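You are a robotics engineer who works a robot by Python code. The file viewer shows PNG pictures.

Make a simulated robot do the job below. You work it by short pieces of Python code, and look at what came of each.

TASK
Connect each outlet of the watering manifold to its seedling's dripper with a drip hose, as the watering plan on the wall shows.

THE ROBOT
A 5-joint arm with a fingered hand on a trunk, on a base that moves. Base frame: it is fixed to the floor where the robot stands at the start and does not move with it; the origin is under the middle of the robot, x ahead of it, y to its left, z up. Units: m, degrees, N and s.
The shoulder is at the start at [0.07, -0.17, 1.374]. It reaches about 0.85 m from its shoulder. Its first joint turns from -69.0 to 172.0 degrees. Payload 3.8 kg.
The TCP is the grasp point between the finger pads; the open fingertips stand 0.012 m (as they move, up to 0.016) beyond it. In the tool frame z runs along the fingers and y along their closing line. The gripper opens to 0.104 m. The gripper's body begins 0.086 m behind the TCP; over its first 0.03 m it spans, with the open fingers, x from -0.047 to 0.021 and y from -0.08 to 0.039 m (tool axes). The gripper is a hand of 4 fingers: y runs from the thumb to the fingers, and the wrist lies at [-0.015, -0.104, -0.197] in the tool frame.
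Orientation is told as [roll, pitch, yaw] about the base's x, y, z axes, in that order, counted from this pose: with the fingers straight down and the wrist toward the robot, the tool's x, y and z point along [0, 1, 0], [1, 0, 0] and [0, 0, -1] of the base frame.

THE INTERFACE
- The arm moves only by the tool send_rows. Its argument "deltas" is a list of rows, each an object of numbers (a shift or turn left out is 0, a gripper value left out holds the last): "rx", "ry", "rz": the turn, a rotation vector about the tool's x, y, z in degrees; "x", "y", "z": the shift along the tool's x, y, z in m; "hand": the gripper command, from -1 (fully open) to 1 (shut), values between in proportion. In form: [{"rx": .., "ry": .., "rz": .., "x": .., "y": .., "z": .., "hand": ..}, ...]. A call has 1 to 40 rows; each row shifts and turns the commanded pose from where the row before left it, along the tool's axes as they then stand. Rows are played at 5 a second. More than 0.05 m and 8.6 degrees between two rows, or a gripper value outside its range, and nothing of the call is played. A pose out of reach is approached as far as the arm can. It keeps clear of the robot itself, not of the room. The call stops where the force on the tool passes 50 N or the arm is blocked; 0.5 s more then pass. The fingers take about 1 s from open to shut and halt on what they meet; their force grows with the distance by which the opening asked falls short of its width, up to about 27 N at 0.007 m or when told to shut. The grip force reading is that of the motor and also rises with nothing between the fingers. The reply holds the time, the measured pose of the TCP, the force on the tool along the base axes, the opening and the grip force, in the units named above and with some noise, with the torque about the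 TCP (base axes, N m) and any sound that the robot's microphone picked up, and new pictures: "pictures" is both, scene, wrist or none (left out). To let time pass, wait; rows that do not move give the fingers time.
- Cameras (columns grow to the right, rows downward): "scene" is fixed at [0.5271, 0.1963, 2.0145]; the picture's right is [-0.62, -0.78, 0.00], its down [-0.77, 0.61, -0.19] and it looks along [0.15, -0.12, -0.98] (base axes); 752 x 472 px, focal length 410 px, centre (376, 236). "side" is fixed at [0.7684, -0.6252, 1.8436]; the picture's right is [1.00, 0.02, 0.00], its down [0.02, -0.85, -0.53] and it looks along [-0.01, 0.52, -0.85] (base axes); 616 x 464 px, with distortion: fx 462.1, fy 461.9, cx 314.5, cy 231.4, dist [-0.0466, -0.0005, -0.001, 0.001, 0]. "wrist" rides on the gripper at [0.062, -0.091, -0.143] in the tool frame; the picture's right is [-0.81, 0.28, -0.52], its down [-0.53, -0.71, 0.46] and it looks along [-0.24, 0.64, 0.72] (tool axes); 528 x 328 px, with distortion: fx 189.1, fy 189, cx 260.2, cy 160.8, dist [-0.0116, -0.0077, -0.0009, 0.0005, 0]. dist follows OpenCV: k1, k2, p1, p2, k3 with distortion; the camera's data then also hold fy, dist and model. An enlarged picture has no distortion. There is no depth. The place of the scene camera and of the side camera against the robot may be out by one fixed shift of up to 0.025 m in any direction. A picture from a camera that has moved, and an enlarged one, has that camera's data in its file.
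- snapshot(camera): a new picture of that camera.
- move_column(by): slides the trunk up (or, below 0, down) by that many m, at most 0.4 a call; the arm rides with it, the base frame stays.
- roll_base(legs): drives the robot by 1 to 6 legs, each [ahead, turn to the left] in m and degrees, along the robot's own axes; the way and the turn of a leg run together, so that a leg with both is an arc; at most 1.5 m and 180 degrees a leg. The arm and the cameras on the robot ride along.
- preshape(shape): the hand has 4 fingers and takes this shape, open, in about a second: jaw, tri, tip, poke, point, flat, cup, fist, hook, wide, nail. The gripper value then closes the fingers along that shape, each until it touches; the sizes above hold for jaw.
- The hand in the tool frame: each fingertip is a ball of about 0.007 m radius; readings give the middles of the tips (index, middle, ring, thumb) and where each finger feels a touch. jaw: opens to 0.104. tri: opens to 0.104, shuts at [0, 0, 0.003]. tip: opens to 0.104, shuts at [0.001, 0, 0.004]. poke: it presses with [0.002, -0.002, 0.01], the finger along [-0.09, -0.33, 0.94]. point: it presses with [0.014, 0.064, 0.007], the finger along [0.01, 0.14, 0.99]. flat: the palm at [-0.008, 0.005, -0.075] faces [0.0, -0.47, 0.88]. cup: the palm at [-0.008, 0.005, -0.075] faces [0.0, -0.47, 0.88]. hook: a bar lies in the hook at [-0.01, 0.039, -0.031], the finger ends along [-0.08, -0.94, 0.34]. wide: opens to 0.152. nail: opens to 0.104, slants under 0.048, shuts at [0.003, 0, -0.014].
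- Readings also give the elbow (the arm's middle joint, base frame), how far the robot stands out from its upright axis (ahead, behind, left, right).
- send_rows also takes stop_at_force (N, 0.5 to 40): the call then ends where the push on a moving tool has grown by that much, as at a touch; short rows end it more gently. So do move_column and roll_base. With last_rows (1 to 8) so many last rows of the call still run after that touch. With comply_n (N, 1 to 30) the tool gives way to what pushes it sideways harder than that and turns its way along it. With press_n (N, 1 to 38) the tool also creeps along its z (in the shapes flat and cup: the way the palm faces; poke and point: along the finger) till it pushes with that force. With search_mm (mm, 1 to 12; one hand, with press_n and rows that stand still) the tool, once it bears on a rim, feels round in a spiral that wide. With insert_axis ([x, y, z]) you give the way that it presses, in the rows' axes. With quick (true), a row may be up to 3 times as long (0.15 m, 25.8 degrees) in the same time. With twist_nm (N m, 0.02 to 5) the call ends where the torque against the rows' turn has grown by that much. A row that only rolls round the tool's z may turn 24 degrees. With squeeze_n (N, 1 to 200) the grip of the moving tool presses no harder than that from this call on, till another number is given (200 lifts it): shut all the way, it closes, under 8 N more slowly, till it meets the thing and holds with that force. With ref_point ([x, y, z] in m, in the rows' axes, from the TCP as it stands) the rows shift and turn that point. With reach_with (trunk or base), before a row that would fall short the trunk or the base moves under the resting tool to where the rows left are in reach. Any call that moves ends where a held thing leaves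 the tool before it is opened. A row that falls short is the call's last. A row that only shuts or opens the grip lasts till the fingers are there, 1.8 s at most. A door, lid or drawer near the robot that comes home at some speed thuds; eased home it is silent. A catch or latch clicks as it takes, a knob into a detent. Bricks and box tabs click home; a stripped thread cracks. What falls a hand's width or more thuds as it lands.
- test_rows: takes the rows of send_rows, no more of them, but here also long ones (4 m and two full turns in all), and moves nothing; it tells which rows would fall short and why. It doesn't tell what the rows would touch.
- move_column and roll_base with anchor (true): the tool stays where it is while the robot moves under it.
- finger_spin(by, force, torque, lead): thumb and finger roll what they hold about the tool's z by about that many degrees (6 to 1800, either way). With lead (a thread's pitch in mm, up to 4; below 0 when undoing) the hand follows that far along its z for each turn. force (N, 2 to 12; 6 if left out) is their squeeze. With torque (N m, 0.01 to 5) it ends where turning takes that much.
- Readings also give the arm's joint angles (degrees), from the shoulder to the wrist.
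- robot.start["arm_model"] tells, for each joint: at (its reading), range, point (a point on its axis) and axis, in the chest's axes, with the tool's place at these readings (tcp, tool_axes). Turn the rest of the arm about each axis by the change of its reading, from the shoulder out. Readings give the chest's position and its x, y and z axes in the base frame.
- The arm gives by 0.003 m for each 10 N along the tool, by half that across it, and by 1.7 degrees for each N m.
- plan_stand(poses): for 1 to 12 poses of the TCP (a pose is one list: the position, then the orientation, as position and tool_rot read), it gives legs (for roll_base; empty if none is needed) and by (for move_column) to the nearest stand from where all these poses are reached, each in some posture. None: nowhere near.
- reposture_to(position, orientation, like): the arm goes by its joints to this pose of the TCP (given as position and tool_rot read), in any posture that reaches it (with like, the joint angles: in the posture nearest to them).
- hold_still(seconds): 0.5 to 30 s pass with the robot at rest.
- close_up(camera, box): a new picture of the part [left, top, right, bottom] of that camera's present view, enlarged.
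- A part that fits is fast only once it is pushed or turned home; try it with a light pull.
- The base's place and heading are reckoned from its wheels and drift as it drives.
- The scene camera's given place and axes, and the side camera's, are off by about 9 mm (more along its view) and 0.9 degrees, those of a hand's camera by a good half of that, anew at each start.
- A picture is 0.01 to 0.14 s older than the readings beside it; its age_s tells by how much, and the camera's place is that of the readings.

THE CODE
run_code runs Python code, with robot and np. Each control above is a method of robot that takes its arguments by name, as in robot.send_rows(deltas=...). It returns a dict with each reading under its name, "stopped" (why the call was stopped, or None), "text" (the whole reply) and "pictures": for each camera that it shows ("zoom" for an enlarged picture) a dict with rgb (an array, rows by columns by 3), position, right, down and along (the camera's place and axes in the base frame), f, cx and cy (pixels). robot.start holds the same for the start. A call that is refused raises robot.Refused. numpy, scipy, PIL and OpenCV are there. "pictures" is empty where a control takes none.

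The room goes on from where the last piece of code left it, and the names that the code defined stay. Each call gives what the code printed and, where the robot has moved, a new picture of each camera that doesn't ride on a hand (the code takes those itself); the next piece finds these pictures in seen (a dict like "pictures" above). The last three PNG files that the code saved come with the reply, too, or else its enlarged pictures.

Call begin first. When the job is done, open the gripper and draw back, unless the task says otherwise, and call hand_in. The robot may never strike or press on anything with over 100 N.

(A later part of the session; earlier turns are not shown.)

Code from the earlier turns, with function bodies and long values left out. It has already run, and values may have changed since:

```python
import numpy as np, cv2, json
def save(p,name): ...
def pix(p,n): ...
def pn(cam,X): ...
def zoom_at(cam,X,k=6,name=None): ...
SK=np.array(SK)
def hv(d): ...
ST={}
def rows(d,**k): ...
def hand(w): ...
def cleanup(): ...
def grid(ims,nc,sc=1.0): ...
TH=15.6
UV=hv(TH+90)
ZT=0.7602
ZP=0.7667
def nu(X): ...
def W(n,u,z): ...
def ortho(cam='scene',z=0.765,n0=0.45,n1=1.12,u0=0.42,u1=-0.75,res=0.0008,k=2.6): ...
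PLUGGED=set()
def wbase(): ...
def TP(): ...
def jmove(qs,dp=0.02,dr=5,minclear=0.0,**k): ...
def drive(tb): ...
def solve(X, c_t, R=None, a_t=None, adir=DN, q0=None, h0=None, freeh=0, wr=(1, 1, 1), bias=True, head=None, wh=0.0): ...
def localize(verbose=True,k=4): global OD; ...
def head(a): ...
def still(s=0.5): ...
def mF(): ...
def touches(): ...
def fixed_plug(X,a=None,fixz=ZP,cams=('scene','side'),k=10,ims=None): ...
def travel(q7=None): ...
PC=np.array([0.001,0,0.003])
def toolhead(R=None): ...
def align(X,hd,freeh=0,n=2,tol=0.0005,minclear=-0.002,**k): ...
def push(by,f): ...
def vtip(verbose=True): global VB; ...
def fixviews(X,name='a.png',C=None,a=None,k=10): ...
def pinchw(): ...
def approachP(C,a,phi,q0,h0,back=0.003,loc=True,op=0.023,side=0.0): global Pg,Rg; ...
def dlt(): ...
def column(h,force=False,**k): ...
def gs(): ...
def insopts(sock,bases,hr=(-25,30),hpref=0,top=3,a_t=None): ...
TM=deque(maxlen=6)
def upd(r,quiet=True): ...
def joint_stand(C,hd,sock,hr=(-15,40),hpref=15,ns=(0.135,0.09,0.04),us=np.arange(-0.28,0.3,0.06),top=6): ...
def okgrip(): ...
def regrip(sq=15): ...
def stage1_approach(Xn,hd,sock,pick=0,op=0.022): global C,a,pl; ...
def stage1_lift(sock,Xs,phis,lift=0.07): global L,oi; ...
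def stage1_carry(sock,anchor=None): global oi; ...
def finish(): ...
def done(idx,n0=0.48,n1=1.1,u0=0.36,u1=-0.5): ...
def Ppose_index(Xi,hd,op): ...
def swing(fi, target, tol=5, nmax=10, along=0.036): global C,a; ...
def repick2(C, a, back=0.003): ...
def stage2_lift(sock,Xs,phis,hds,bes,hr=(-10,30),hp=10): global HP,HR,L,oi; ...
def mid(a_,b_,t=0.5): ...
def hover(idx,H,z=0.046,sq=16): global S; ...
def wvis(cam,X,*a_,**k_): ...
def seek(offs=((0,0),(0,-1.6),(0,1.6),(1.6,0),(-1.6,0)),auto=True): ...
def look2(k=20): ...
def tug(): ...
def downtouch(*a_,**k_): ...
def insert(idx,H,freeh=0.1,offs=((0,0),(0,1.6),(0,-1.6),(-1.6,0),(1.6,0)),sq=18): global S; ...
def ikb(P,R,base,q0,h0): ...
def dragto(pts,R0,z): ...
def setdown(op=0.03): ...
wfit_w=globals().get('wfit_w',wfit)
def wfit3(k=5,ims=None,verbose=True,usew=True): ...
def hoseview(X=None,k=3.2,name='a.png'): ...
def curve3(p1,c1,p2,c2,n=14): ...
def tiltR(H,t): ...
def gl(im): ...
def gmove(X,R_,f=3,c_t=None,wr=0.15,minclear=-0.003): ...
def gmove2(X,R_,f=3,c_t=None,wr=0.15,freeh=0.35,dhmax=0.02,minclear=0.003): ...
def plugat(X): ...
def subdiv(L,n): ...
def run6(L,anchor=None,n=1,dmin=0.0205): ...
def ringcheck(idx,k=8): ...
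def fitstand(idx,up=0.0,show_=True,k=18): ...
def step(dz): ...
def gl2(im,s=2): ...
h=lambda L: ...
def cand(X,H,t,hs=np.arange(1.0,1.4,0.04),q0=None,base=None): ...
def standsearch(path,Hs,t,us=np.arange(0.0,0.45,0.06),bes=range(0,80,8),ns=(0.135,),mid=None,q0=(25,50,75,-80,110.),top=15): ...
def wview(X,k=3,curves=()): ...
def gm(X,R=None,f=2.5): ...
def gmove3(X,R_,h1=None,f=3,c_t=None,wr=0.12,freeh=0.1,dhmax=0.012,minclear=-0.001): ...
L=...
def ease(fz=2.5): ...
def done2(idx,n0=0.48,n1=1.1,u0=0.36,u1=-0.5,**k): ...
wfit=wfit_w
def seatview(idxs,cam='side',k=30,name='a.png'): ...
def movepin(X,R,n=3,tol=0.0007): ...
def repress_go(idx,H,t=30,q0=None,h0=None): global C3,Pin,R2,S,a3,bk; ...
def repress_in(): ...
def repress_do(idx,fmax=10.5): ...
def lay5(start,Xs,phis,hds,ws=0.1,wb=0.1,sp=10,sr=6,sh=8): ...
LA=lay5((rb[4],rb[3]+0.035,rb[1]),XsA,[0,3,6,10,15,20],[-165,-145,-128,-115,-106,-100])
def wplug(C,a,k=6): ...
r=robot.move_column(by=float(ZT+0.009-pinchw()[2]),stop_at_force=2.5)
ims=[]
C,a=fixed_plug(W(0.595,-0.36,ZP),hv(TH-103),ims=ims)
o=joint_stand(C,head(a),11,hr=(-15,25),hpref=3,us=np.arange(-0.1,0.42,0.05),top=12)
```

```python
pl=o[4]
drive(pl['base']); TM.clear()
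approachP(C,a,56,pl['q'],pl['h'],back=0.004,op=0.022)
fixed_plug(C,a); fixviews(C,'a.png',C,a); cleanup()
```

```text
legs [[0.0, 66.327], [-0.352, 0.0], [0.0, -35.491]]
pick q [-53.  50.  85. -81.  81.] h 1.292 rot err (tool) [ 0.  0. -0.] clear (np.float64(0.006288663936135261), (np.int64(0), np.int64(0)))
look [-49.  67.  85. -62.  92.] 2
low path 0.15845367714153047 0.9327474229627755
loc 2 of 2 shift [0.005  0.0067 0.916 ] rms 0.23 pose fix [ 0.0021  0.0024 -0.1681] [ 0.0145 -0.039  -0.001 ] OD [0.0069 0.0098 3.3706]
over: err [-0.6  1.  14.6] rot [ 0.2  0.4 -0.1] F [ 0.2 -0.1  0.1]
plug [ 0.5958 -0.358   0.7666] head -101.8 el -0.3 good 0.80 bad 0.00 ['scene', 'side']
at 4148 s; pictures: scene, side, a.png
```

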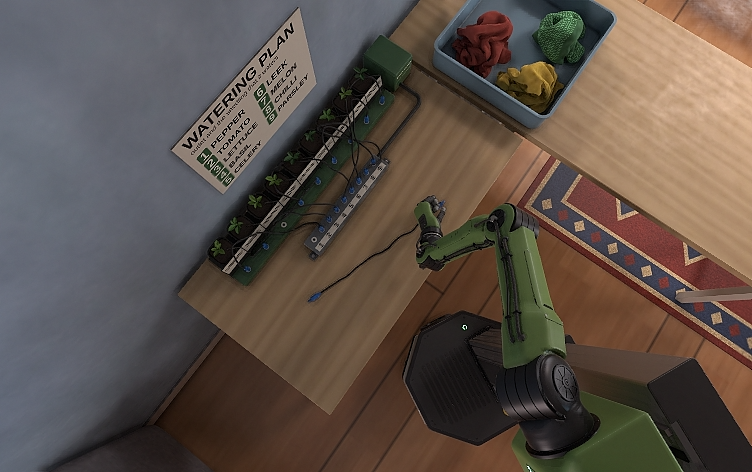

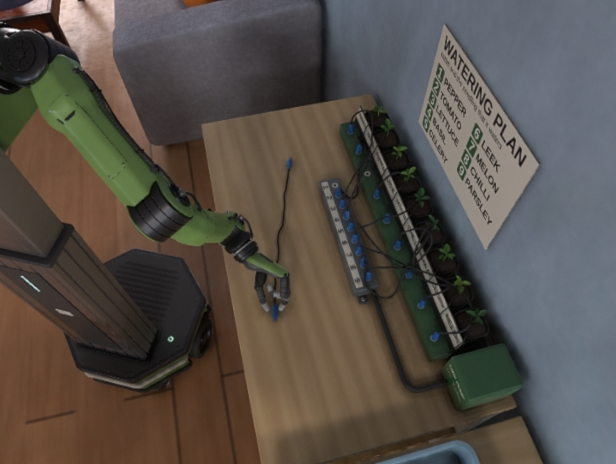

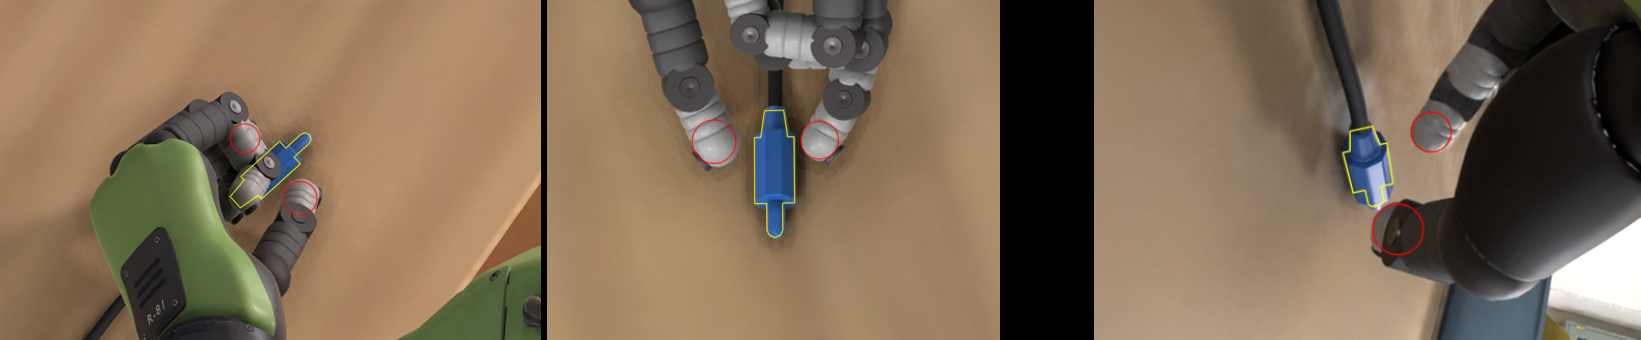

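```python
Xs=[W(0.64,-0.33,0.84),W(0.69,-0.25,0.86),W(0.725,-0.15,0.875),W(0.755,-0.06,0.885),W(0.80,-0.01,0.89),W(0.875,-0.008,0.885)]
ok=stage2_lift(11,Xs,[48,35,18,0,-16,-28],[-106,-115,-128,-145,-160,-170],[54,57,60,63,66],hr=(-8,15),hp=3); print(ok)
```

```text
down: pinch h 7.2 F [-0.   0.2  0.7] stop
touch [None, None, None, ([2.5, -22.5, 12.1], 'z 0.9')]
touch [([0.7, 7.8, 4.2], 'z 6.7'), None, None, ([0.3, -5.8, 1.5], 'z 8.6')]
g 2.9 F [-0.05  0.28  0.78]
hand c [-1.5  0.8  6.6] ay 0.032 theta -33.0 good 0.49 bad 0.00 | el -1.2 head -100 | g 2.9 delta idx 0.3 th 0.6 along -5.0
hand c [-2.1  0.7  6.9] ay 0.011 theta -34.7 good 0.49 bad 0.00 | el 0.5 head -101 | g 3.4 delta idx 0.2 th 0.5 along -5.6
squeeze asked 24.4 got 11.3 w 12.7 tips dx 1.4 dz 0.7
hand c [-1.8  0.5  7.2] ay 0.012 theta -35.0 good 0.51 bad 0.00 | el 0.8 head -101 | g 11.3 delta idx -0.1 th 1.4 along -5.4
touch [([0.9, 6.2, 2.3], 'z 12.8'), None, None, ([0.4, -5.7, 1.8], 'z 13.5')]
delta 0.7
True tips d [ 1.4 23.1  0.7] w 12.7 g 11.3
hand c [-2.   0.5  7.2] ay 0.003 theta -36.3 good 0.48 bad 0.00 | el 2.1 head -101 | g 11.1 delta idx -0.1 th 1.4 along -5.6
tips d [ 1.4 23.1  0.7] w 12.7 g 11.1 [ 0.596 -0.353  0.821]
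   cost 0.51 base n,u [ 0.092 -0.003] hd 60 | H 3 h 1.09 q [ 25.  56.  64. -94. 132.] cond 0.38 clear 0.018
   cost 0.54 base n,u [ 0.092 -0.003] hd 63 | H 4 h 1.19 q [ 19.  54.  53. -80. 139.] cond 0.33 clear 0.018
   cost 0.55 base n,u [ 0.092 -0.003] hd 60 | H 5 h 1.12 q [ 22.  55.  62. -89. 133.] cond 0.37 clear 0.018
[-46.  50.  80. -80.  87.] h 1.37 beta 62 X [ 0.64  -0.328  0.843] phi 49 roll 7 plug head -106 el -4 clear 0.080
[-34.  50.  79. -82.  92.] h 1.40 beta 60 X [ 0.69  -0.249  0.863] phi 35 roll 13 plug head -111 el -18 clear 0.100
[-20.  47.  79. -85. 101.] h 1.41 beta 60 X [ 0.724 -0.15   0.878] phi 17 roll 14 plug head -118 el -36 clear 0.103
[ -7.  44.  78. -89. 111.] h 1.41 beta 59 X [ 0.754 -0.06   0.888] phi -0 roll 10 plug head -129 el -53 clear 0.091
[  4.  44.  76. -94. 121.] h 1.36 beta 59 X [ 0.799 -0.01   0.892] phi -13 roll 7 plug head -142 el -65 clear 0.082
[ 14.  49.  70. -95. 128.] h 1.27 beta 59 X [ 0.873 -0.008  0.887] phi -25 roll 5 plug head -146 el -77 clear 0.072
[ 25.  56.  64. -94. 132.] h 1.14 beta 60 X [ 0.942 -0.017  0.86 ] phi -36 roll -0 plug head -11 el -90 clear 0.022
True
at 4157 s; pictures: scene, side, a.png
```

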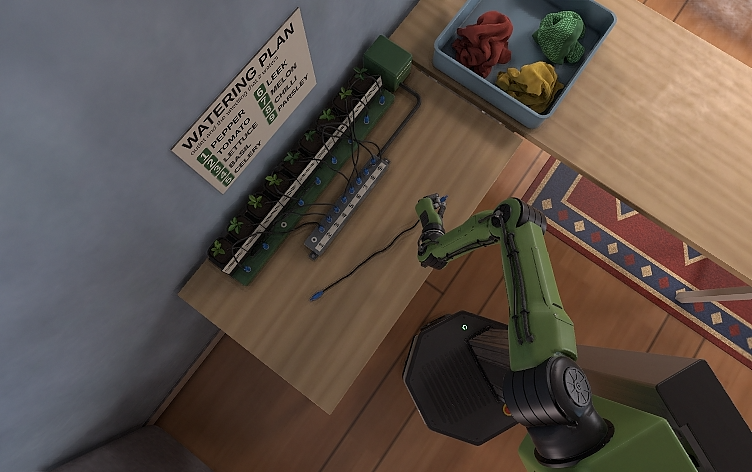

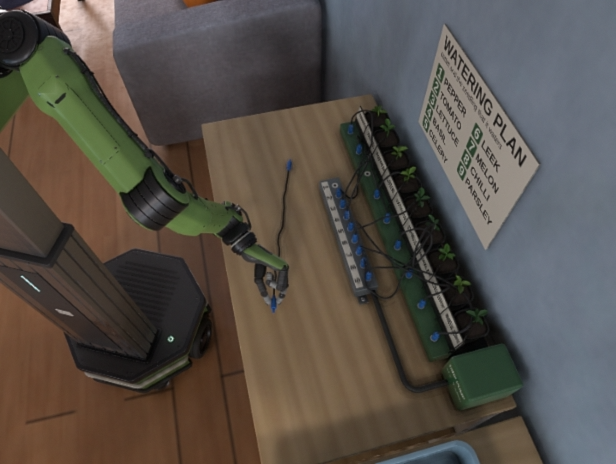

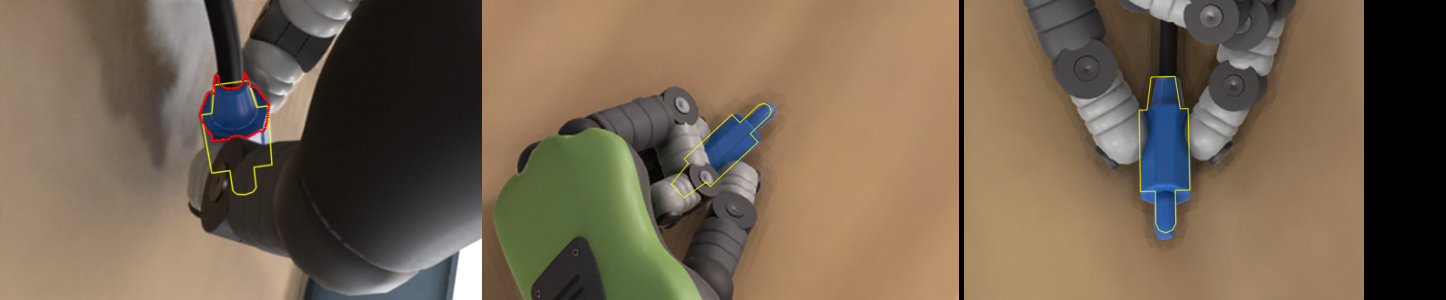

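```python
ok=run6(L[:3],None,2); wfit()
hoseview(W(0.75,0.03,0.8),2.3)
```

```text
tips d [ 0.2 23.   1.3] w 12.1 g 10.4 [ 0.618 -0.343  0.83 ]
tips d [ 0.2 23.   1.3] w 12.1 g 10.9 [ 0.639 -0.33   0.84 ]
tips d [ 0.2 23.   1.3] w 12.1 g 11.1 [ 0.668 -0.285  0.844]
tips d [ 1.3 24.1 -0.1] w 10.8 g 10.9 [ 0.689 -0.252  0.862]
tips d [ 1.3 24.1 -0.1] w 10.8 g 11.2 [ 0.708 -0.198  0.865]
tips d [ 0.5 22.9  0.5] w 10.6 g 11.3 [ 0.725 -0.151  0.872]
hand c [-1.3  0.5  6.8] ay 0.021 theta -37.8 good 0.52 bad 0.00 | el -34.0 head -117 | g 11.3 delta idx 0.5 th 1.2 along -4.8
at 4174 s; pictures: scene, side, a.png
```

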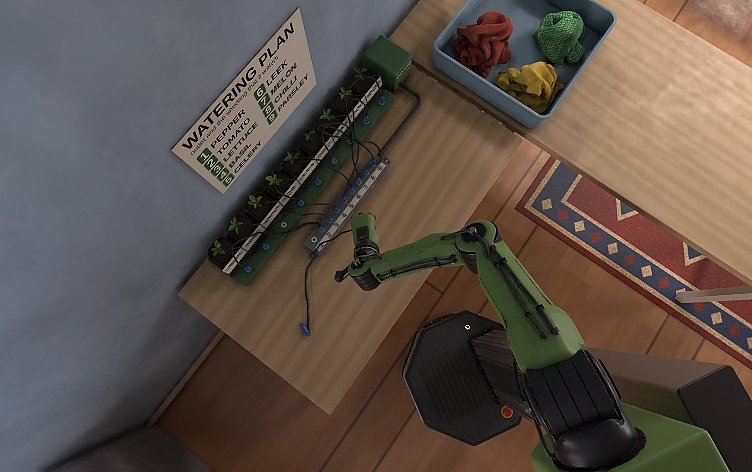

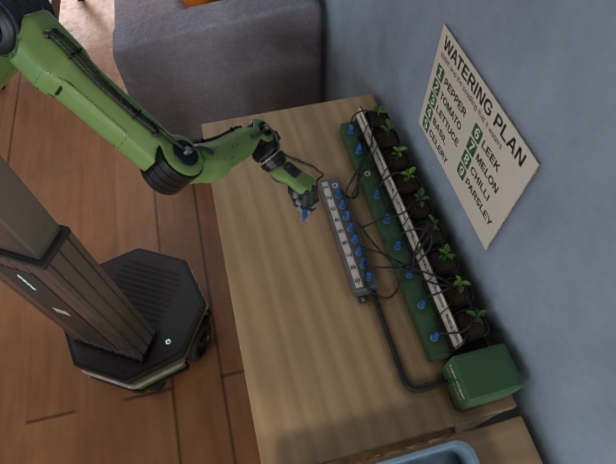

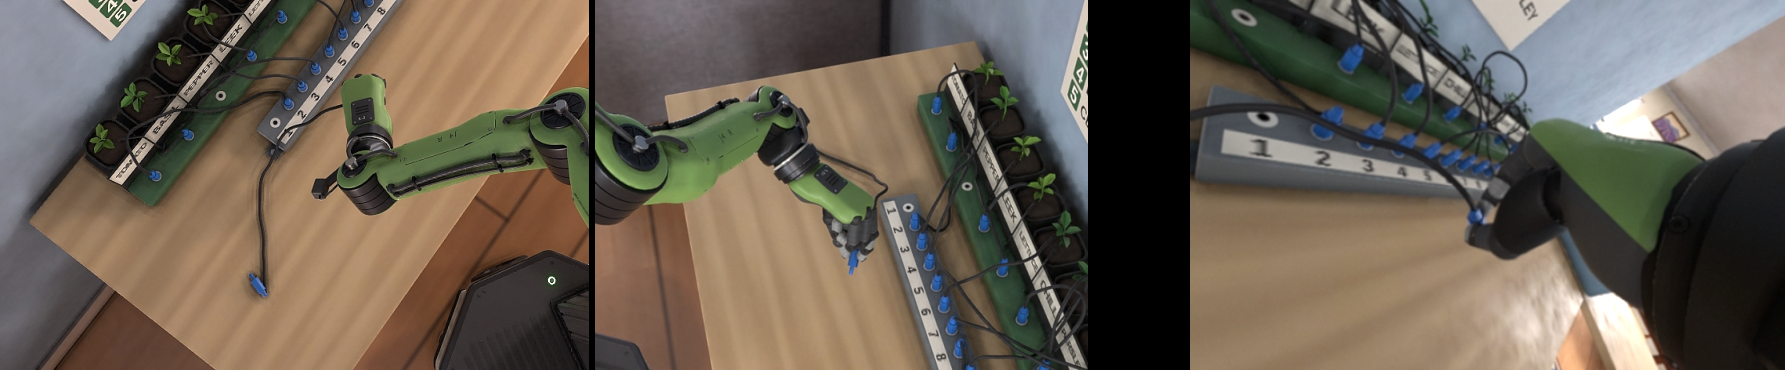

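```python
ok=run6(L[3:5],None,2); wfit()
hoseview(W(0.80,0.08,0.8),2.6)
```

```text
tips d [ 1.4 23.4  0.1] w 10.6 g 10.9 [ 0.741 -0.103  0.876]
tips d [ 1.4 23.4  0.1] w 10.6 g 10.9 [ 0.756 -0.053  0.886]
tips d [ 1.3 22.5 -0.4] w 10.6 g 11.3 [ 0.779 -0.035  0.887]
tips d [ 0.4 22.5  0.7] w 10.9 g 11.0 [ 0.8   -0.009  0.89 ]
hand c [-2.2  0.3  6.4] ay 0.028 theta -42.9 good 0.49 bad 0.00 | el -58.6 head -143 | g 11.0 delta idx -0.3 th 0.4 along -4.7
at 4184 s; pictures: scene, side, a.png
```

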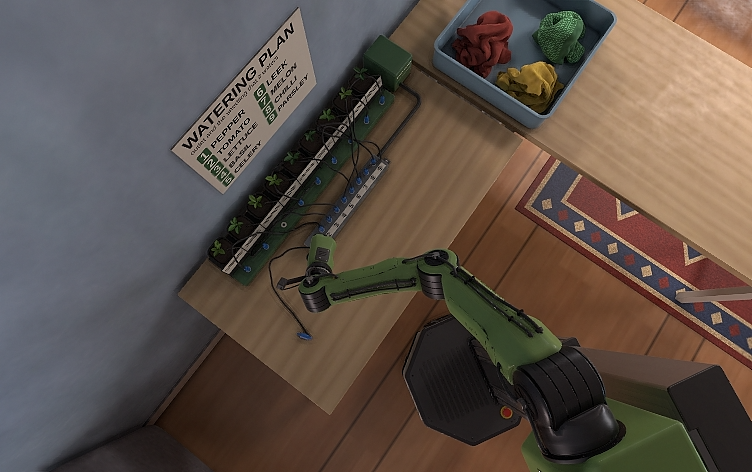

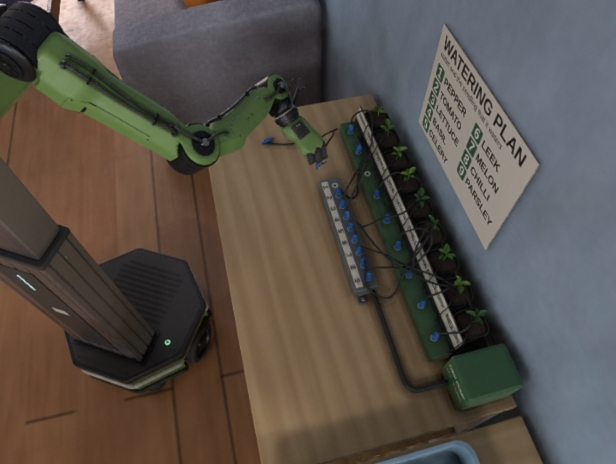

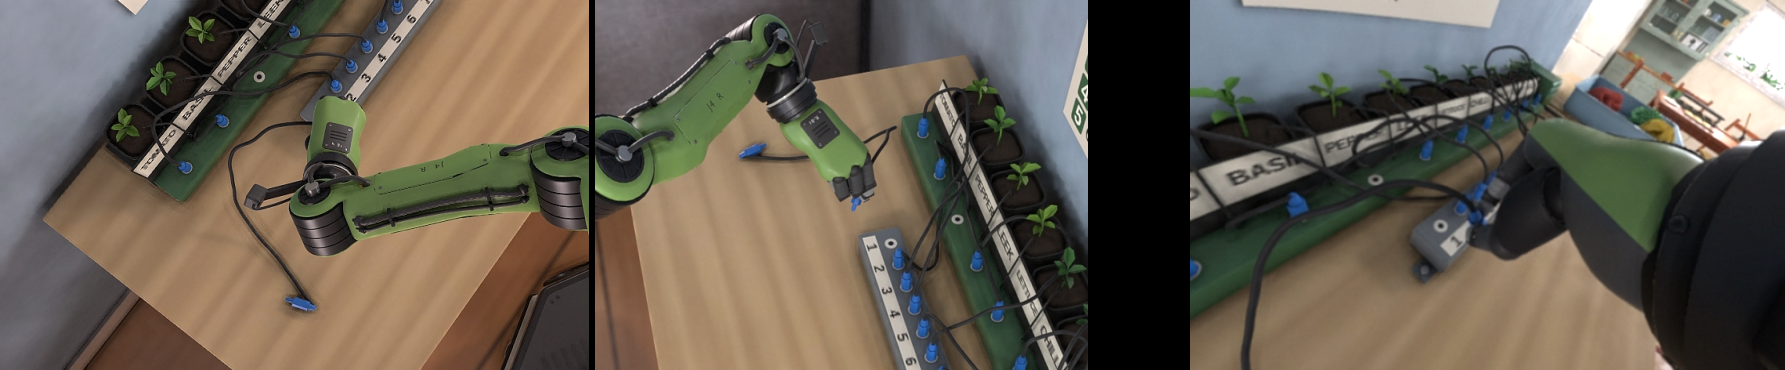

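```python
still(); localize()
b=wbase()
oi=insopts(11,[(b[0],b[1],b[2]+d) for d in (-3,0,3,6)],hr=(-8,15),hpref=3,top=3)[0]
ok=run6(L[5:6],None,3); still(); wfit(); localize()
hoseview(W(0.88,0.06,0.83),3.2)
```

```text
loc 2 of 2 shift [ 0.0001  0.0011 -0.0905] rms 0.25 pose fix [ 0.0001  0.0005 -0.244 ] [-0.007  -0.0241  0.0003] OD [0.0069 0.0111 3.2801]
   cost 0.51 base n,u [ 0.093 -0.003] hd 62 | H 2 h 1.12 q [ 17.  57.  64. -89. 145.] cond 0.39 clear 0.016
   cost 0.55 base n,u [ 0.093 -0.003] hd 59 | H 5 h 1.06 q [ 22.  58.  72. -95. 137.] cond 0.40 clear 0.016
   cost 0.55 base n,u [ 0.093 -0.003] hd 62 | H 5 h 1.15 q [ 14.  55.  62. -83. 146.] cond 0.36 clear 0.016
tips d [ 0.4 22.5  0.7] w 10.9 g 10.5 [ 0.828 -0.007  0.887]
tips d [ 0.4 22.5  0.7] w 10.9 g 11.4 [ 0.853 -0.006  0.886]
tips d [ 0.4 22.5  0.7] w 10.9 g 10.9 [ 0.877 -0.009  0.886]
hand c [-2.2  0.3  6.6] ay 0.036 theta -40.9 good 0.47 bad 0.00 | el -72.4 head -146 | g 11.0 delta idx -0.3 th 0.4 along -4.8
loc 1 of 1 shift [0.0009 0.0005 0.0209] rms 0.0 pose fix [0.0004 0.0002 0.0001] [-0.      0.0001 -0.    ] OD [0.0079 0.0115 3.301 ]
at 4191 s; pictures: scene, side, a.png
```

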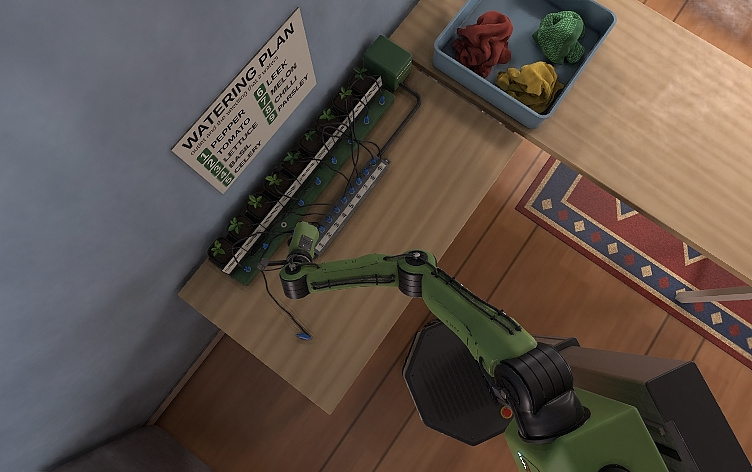

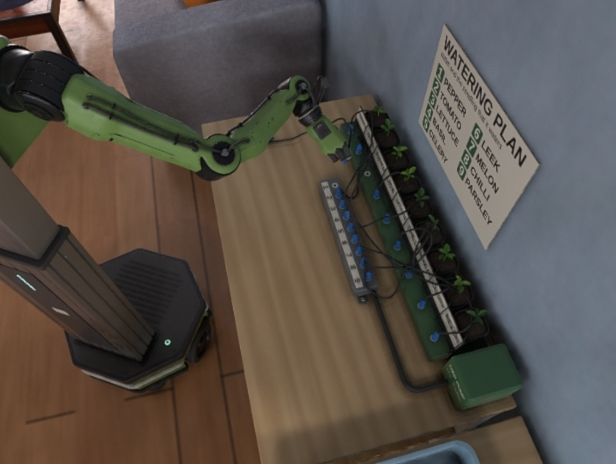

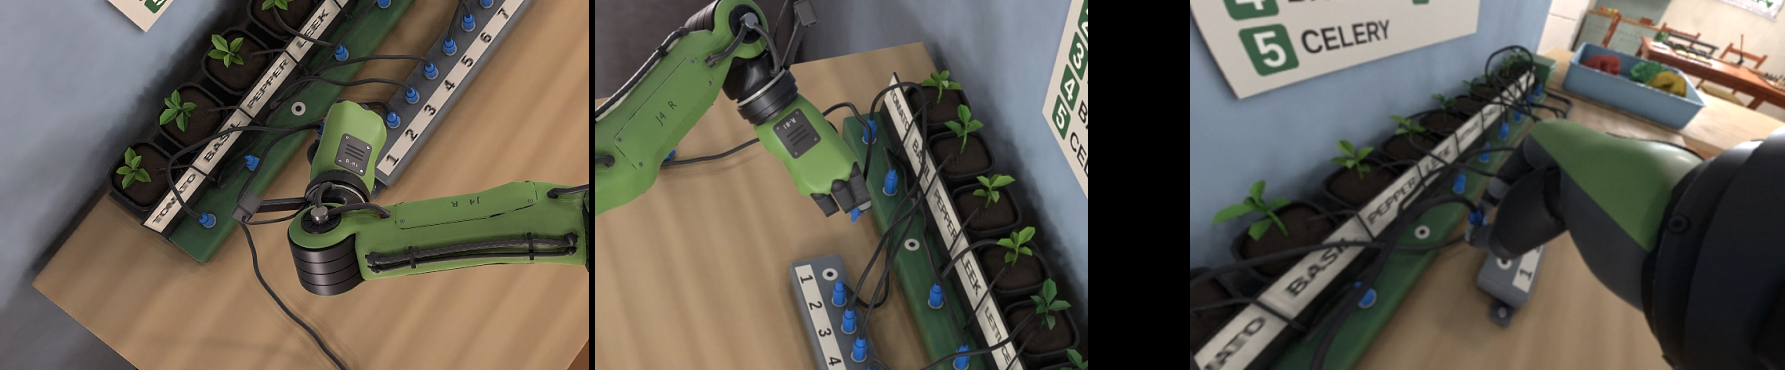

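```python
b=wbase()
oi=insopts(11,[b],hr=(-8,15),hpref=3,top=3)[0]
ok=run6([(oi['q2'],oi['h2']+0.05,b[2]-TH)],None,4); still(); S=SK[11].copy(); VB=np.zeros(3); wfit(); localize(); vtip(); print(nu(mF()).round(1))
ims=[]; wfit3(ims=ims); vtip()
save(np.vstack([np.hstack(ims)]),'b.png')
hoseview(W(0.92,0.02,0.84),5)
```

```text
cost 0.55 base n,u [ 0.093 -0.002] hd 59 | H 4 h 1.06 q [ 25.  57.  69. -96. 135.] cond 0.40 clear 0.016
   cost 0.56 base n,u [ 0.093 -0.002] hd 59 | H 5 h 1.09 q [ 22.  56.  68. -92. 137.] cond 0.39 clear 0.016
   cost 0.57 base n,u [ 0.093 -0.002] hd 59 | H 3 h 1.03 q [ 28.  59.  71. -99. 133.] cond 0.40 clear 0.016
tips d [ 0.4 22.5  0.7] w 10.9 g 11.0 [ 0.897 -0.007  0.878]
tips d [ 0.4 22.5  0.7] w 10.9 g 10.4 [ 0.915 -0.01   0.87 ]
tips d [ 2.  22.4  0.6] w 10.8 g 11.1 [ 0.932 -0.013  0.865]
tips d [ 2.  22.4  0.6] w 10.8 g 11.1 [ 0.946 -0.016  0.858]
hand c [-2.6  0.3  6.9] ay 0.021 theta -39.9 good 0.43 bad 0.00 | el -88.9 head 48 | g 10.6 delta idx -0.5 th 1.4 along -4.7
no rings
vtip lat [ 1.6 -1.4] depth -31.8 (no rings)
[-0.1  0.4 -0.4]
fit3 (3) c [-2.8  0.6  7.5] ay 0.053 theta -38.4 good 0.41 bad 0.00 | el -87.5 head -22
vtip lat [ 2.6 -2.4] depth -31.2 (no rings)
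at 4201 s; pictures: scene, side, b.png, a.png
```

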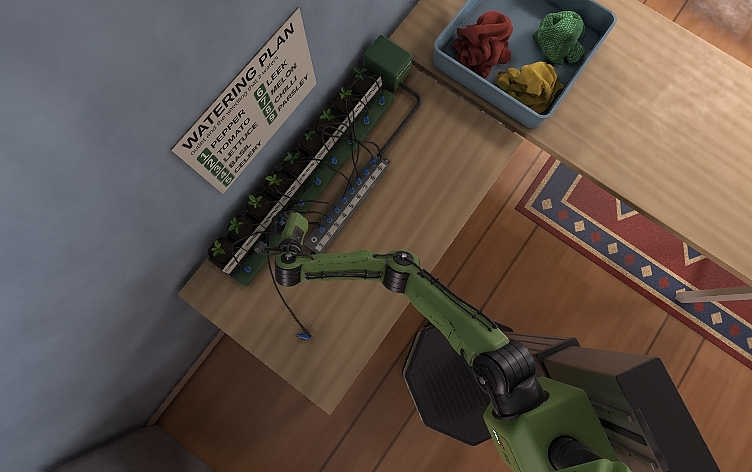

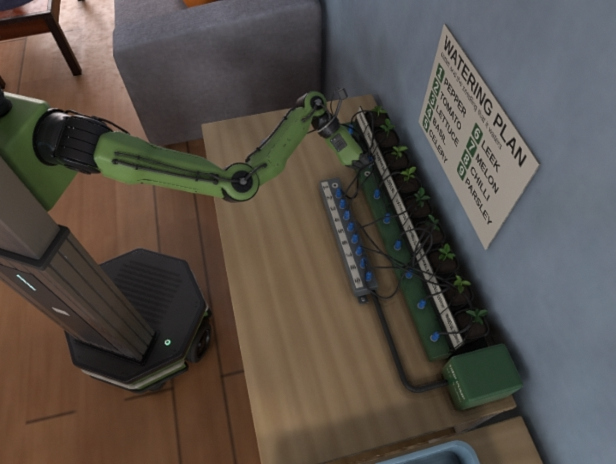

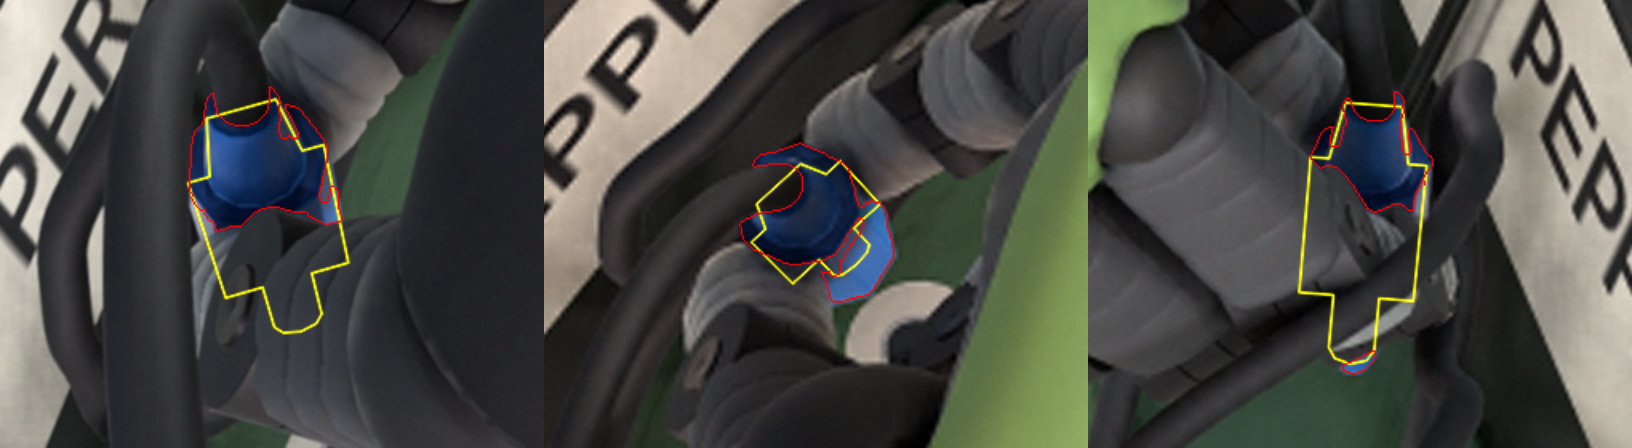

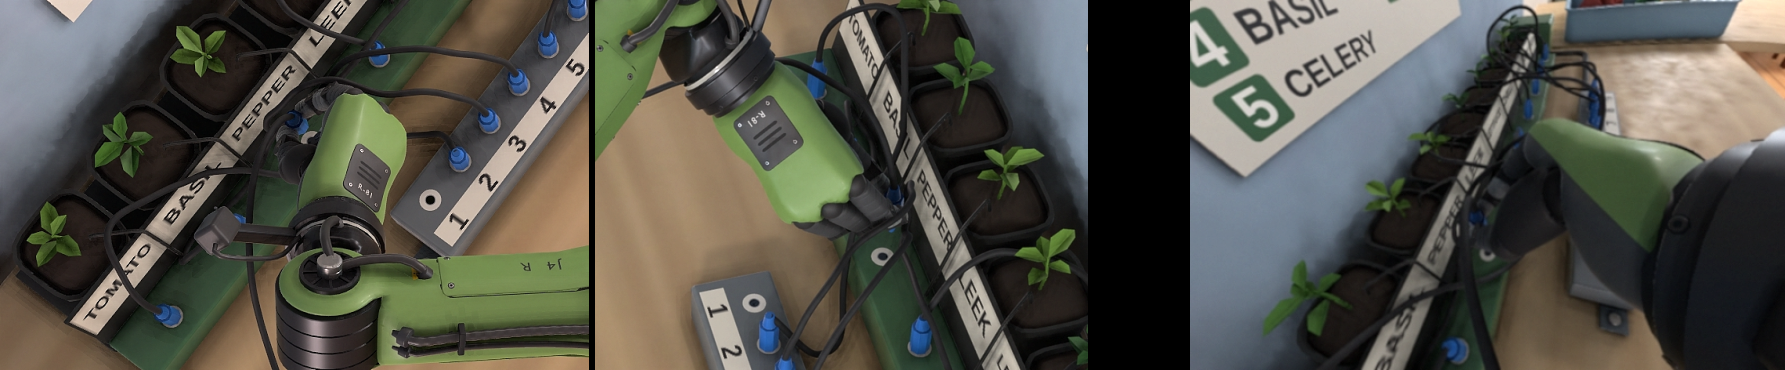

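```python
wfit=wfit3
S=SK[11].copy()
align(S+[0,0,0.02],4,freeh=0.1,n=2); assert okgrip(); still(); wfit(); vtip(); print(gs(),nu(mF()).round(1))
r=seek(((0,0),(-1.6,0),(0,1.6),(0,-1.6),(1.6,0))); print(r)
look2()
```

```text
tip err [-0.3 -0.4 -0.2] tilt 0.2 H 4 q [ 27.4  56.3  66.6 -96.9 134.1] h 1.108 F [ 0.23  0.29 -0.36]
fit3 (3) c [-1.7  1.   7.2] ay 0.052 theta -38.3 good 0.42 bad 0.00 | el -89.7 head 45
vtip lat [ 0.4 -0.9] depth -20.7 (no rings)
tips d [ 2.  22.4  0.6] w 10.8 g 11.2 [-0.2  0.4 -0.4]
fit3 (3) c [-1.8  1.   7.3] ay 0.050 theta -38.2 good 0.39 bad 0.00 | el -89.5 head 45
vtip lat [ 0.4 -0.8] depth -20.6 (no rings)
vtip lat [-0.  -0.7] depth -3.0 (no rings)
vtip lat [0.1 1. ] depth -3.7 (no rings)
vtip lat [-0.5 -0.5] depth -2.8 (no rings)
vtip lat [0.3 1.6] depth -3.5 (no rings)
not centred
push stop  Fz 0.7 depth 2.8 lat [-0.6  0.1] F nu [-0.4 -0.   1. ] w 10.9 g 10.9 
fit3 (3) c [-2.6  0.9  7.4] ay 0.074 theta -41.8 good 0.39 bad 0.00 | el -88.3 head -154
vtip lat [-0.4 -0.6] depth 2.9 (no rings)
push stop  Fz 2.8 depth 3.8 lat [ 0.1 -0.9] F nu [2.  0.6 3.4] w 7.7 g 24.2 
fit3 (3) c [-5.   0.   7.1] ay 0.087 theta -37.1 good 0.42 bad 0.02 | el -86.4 head -18
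vtip lat [ 0.1 -0.2] depth 5.0 (no rings)
tips d [ 8.  20.5  1.2] w 7.7 g 24.2
vtip lat [-0.6  0.6] depth 5.1 (no rings)
recentre [ 0.9 -1.9 -0. ]
fit3 (3) c [-6.6  0.8  8.1] ay 0.065 theta -37.3 good 0.42 bad 0.01 | el -86.9 head -1
vtip lat [ 0.1 -0.4] depth 5.7 (no rings)
tips d [ 1.7 22.6  0.8] w 13.1 g 15.0
push stop  Fz 3.5 depth 8.5 lat [ 1.7 -0.1] F nu [-0.8  0.   3.2] w 13.3 g 15.2 
fit3 (3) c [-7.   1.5  9.3] ay 0.054 theta -42.5 good 0.28 bad 0.01 | el -88.3 head 159
vtip lat [ 0.1 -0.4] depth 9.7 (no rings)
push free  Fz 10.2 depth 11.0 lat [-1.9  0.1] F nu [ 0.2 -0.3 10.2] w 13.4 g 15.0 
fit3 (3) c [-4.7  1.1  7.9] ay 0.079 theta -39.4 good 0.43 bad 0.02 | el -88.1 head -20
vtip lat [ 0.2 -0.3] depth 8.4 (no rings)
push stop snap Fz 2.6 depth 12.2 lat [ 2.4 -1.4] F nu [-0.4 -0.5  3.6] w 13.4 g 14.7 
fit3 (3) c [-5.7  0.5  7.3] ay 0.071 theta -42.4 good 0.44 bad 0.00 | el -89.0 head -166
vtip lat [-0.  -0.5] depth 12.5 (no rings)
touch [([0.8, 5.1, 3.5], 'z 54.3'), None, None, ([1.7, -7.1, 2.0], 'z 56.8')]
snapped True tips d [-1.3 22.5  1.1] w 13.4 g 14.7
True
at 4228 s; pictures: scene, side, a.png
```

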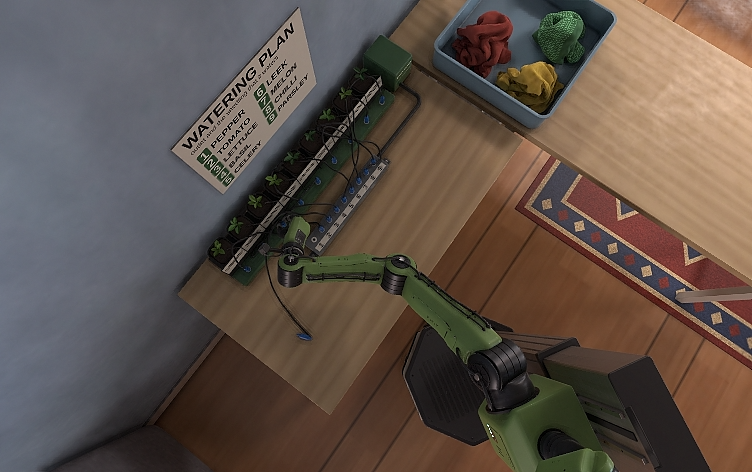

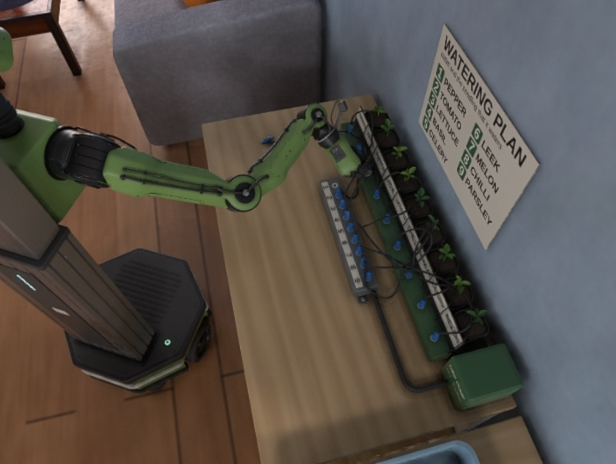

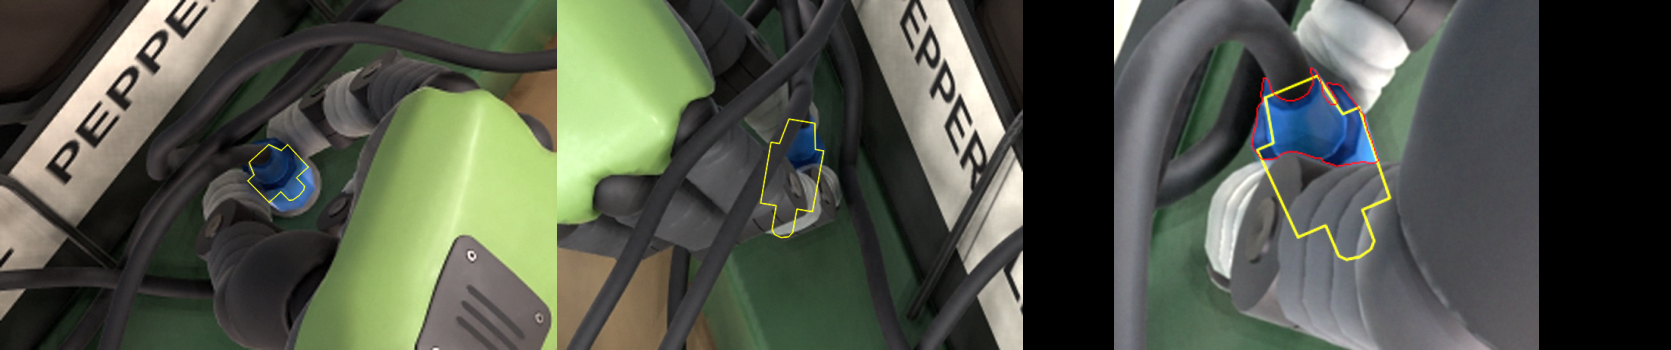

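```python
wfit=wfit_w
for i in range(3):
    if mF()[2]>7.5: break
    push(0.003,5)
ease()
rows([{'hand':hand(0.021)},{},{}]); still(); touches()
P,R=TP(); bk=-hv(TH+toolhead()); X0=pinchw()
for d in (bk*0.024+[0,0,0.014], bk*0.045+UV*0.012+[0,0,0.03], bk*0.075+UV*0.03+[0,0,0.055]):
    q,_,P1,R1=solve(X0+d,PC,R=R,wr=lambda v:v*[0.4,0.4,0.2]); r=jmove([q],dp=0.005,dr=2,minclear=-0.01); still(); print('F',nu(mF()).round(1),nu(pinchw()).round(3)); touches()
    if np.linalg.norm(mF())>2: break
PLUGGED.add(11)
hoseview(W(0.90,0.03,0.84),4)
```

```text
push free  Fz 7.1 depth 13.7 lat [-0.   0.5] F nu [-0.2 -1.   8.3] w 13.4 g 15.0 
eased [-1.9 -1.4  1.4] tips d [-1.3 22.5  1.6] w 13.3 g 15.2
F [0.2 0.3 0.4] [ 0.924 -0.018  0.829]
F [0.1 0.2 0. ] [ 0.902 -0.008  0.843]
F [0.1 0.1 0.1] [0.875 0.009 0.87 ]
at 4241 s; pictures: scene, side, a.png
```

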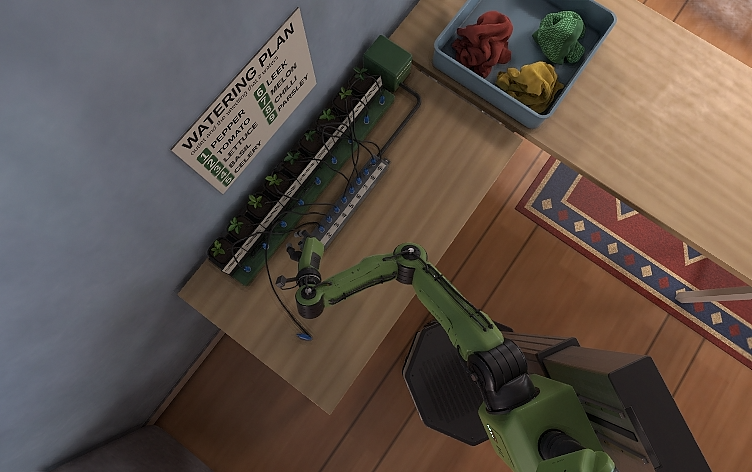

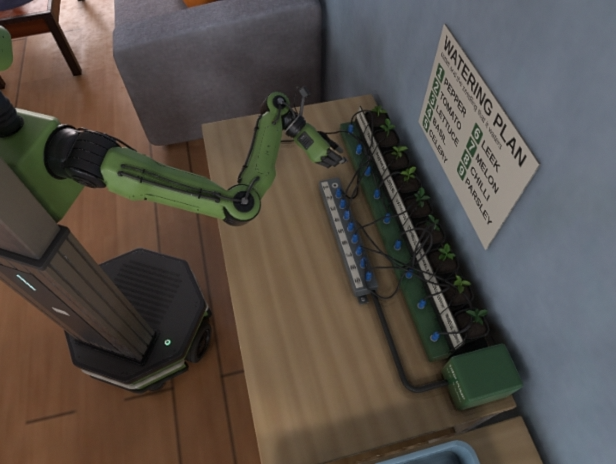

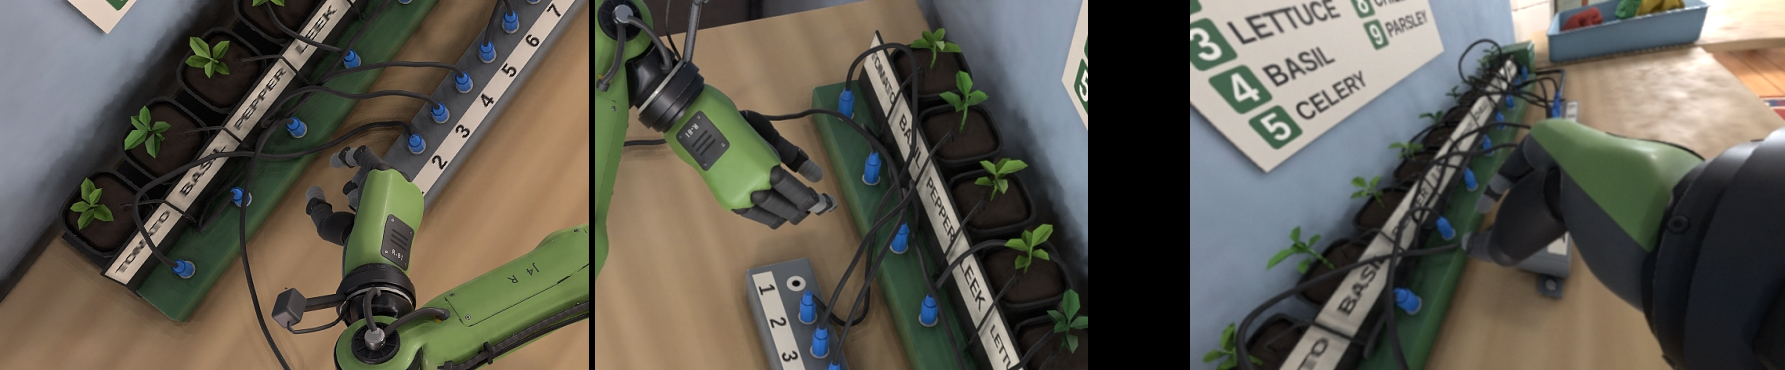

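```python
upd(robot.move_column(by=0.14,stop_at_force=3)); still(); column(1.42); travel(); still(1); fitstand(11)
ims=[]; C,a=fixed_plug(W(0.69,0.21,ZP),None,ims=ims)
save(grid([cv2.resize(i,(600,int(i.shape[0]*600/i.shape[1]))) for i in ims],2),'b.png')
save(ortho(n0=0.48,n1=1.1,u0=0.36,u1=-0.3,res=0.0006,k=3.5),'a.png'); cleanup()
```

```text
11 C-S [ 0.7 -0.4 11.1] tilt 1.7 head -169 good 0.64 bad 0.00 tip [  0.   -0.5 -13.1]
plug [0.6909 0.2125 0.7663] head 20.1 el -0.0 good 0.84 bad 0.00 ['scene', 'side']
at 4260 s; pictures: scene, side, b.png, a.png
```

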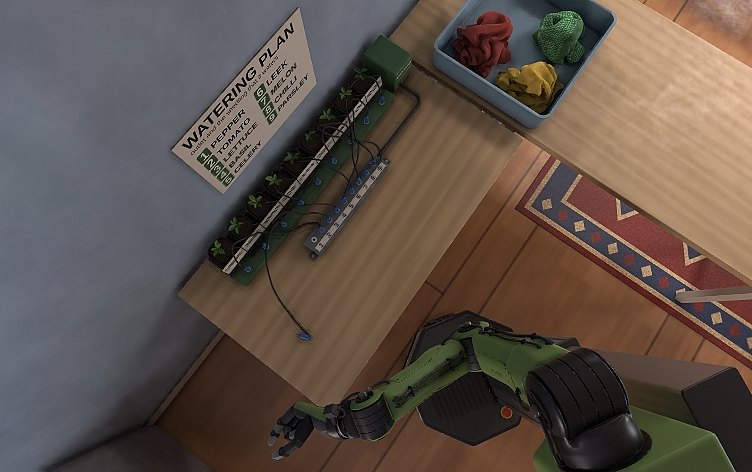

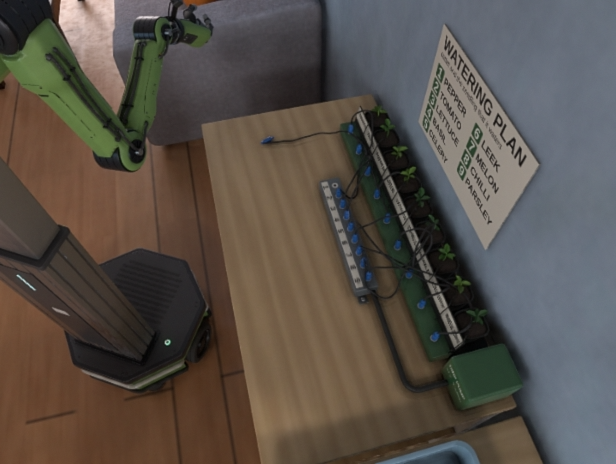

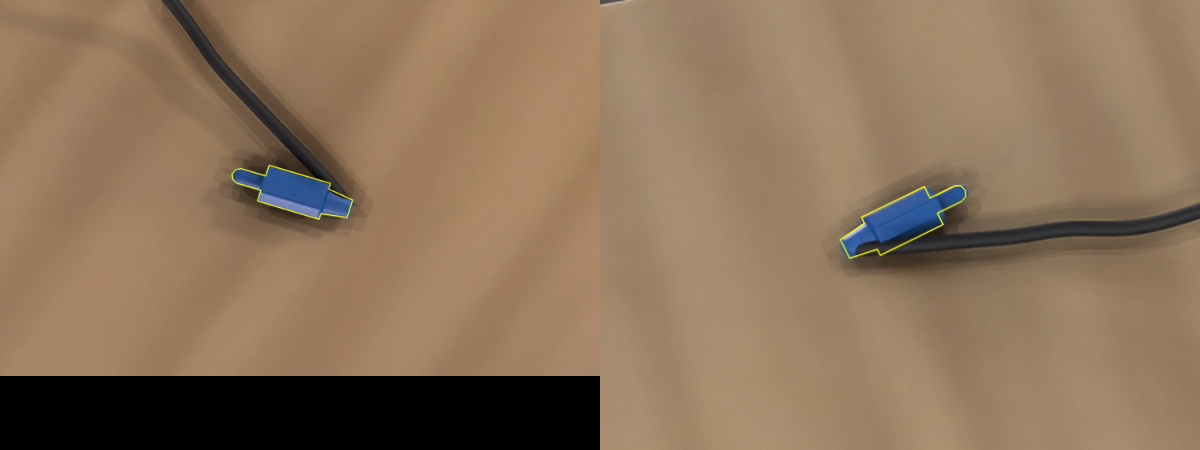

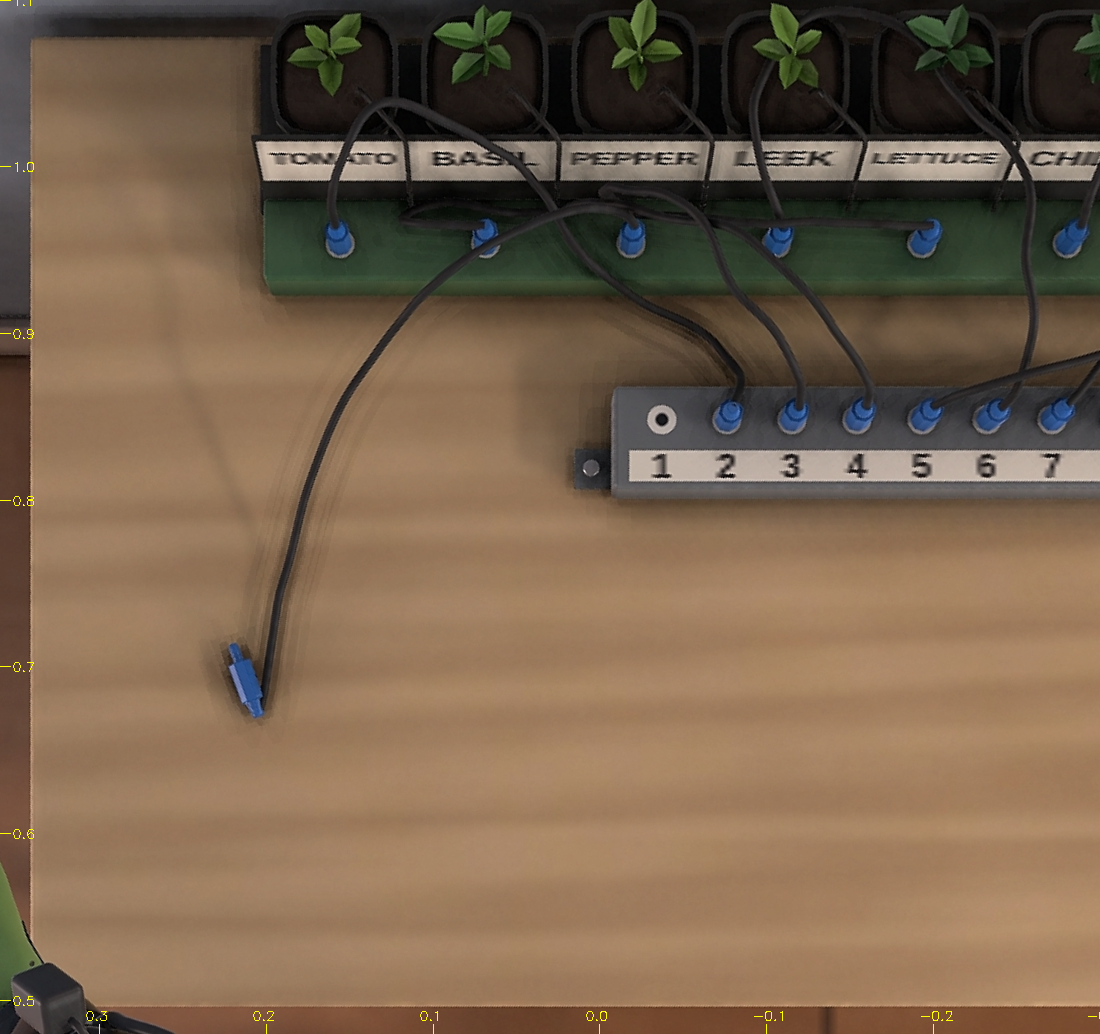

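```python
X=W(0.76,0.19,0.78)
p1=zoom_at('scene',X,8); p2=zoom_at('side',X,7)
def trace(p,c,pts,w=14):
    # snap rough world points onto the dark hose in the picture
    g=cv2.GaussianBlur(p['rgb'].astype(np.float32).sum(2),(0,0),2); uv=pix(p,pn(c,pts)); out=[]
    for i,x in enumerate(uv):
        d=uv[min(i+1,len(uv)-1)]-uv[max(i-1,0)]; d/=np.linalg.norm(d); nn=np.array([-d[1],d[0]]); s=np.arange(-w,w+0.1,0.5); P_=x+s[:,None]*nn
        v=cv2.remap(g,P_[:,0:1].astype(np.float32),P_[:,1:2].astype(np.float32),cv2.INTER_LINEAR)[:,0]; wt=np.maximum(0,(v.min()+np.median(v))/2-v); out.append(x+nn*(wt@s)/wt.sum())
    return np.array(out)
rough=np.array([W(0.72,0.196,0.767),W(0.745,0.192,0.77),W(0.77,0.186,0.775),W(0.80,0.176,0.785),W(0.83,0.166,0.795)])
c1=trace(p1,'scene',rough,40); c2=trace(p2,'side',rough,60)
cA=curve3(p1,c1,p2,c2,n=8)
ims=[]
for p,c in ((p1,c1),(p2,c2)):
    im=gl(p['rgb'])[:460]
    for x in c: cv2.circle(im,tuple(np.round(x).astype(int)),3,(255,0,0),-1)
    ims.append(im)
save(np.hstack(ims),'a.png'); cleanup()
```

```text
0 0 [0.72  0.196 0.766] miss 0.1
1 58 [0.737 0.194 0.769] miss 0.0
2 115 [0.753 0.19  0.77 ] miss 0.0
3 172 [0.769 0.185 0.773] miss 0.1
4 228 [0.784 0.18  0.78 ] miss 0.1
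5 284 [0.799 0.175 0.789] miss 0.1
6 340 [0.813 0.169 0.798] miss 0.1
7 394 [0.827 0.162 0.806] miss 0.1
at 4260 s; pictures: a.png
```

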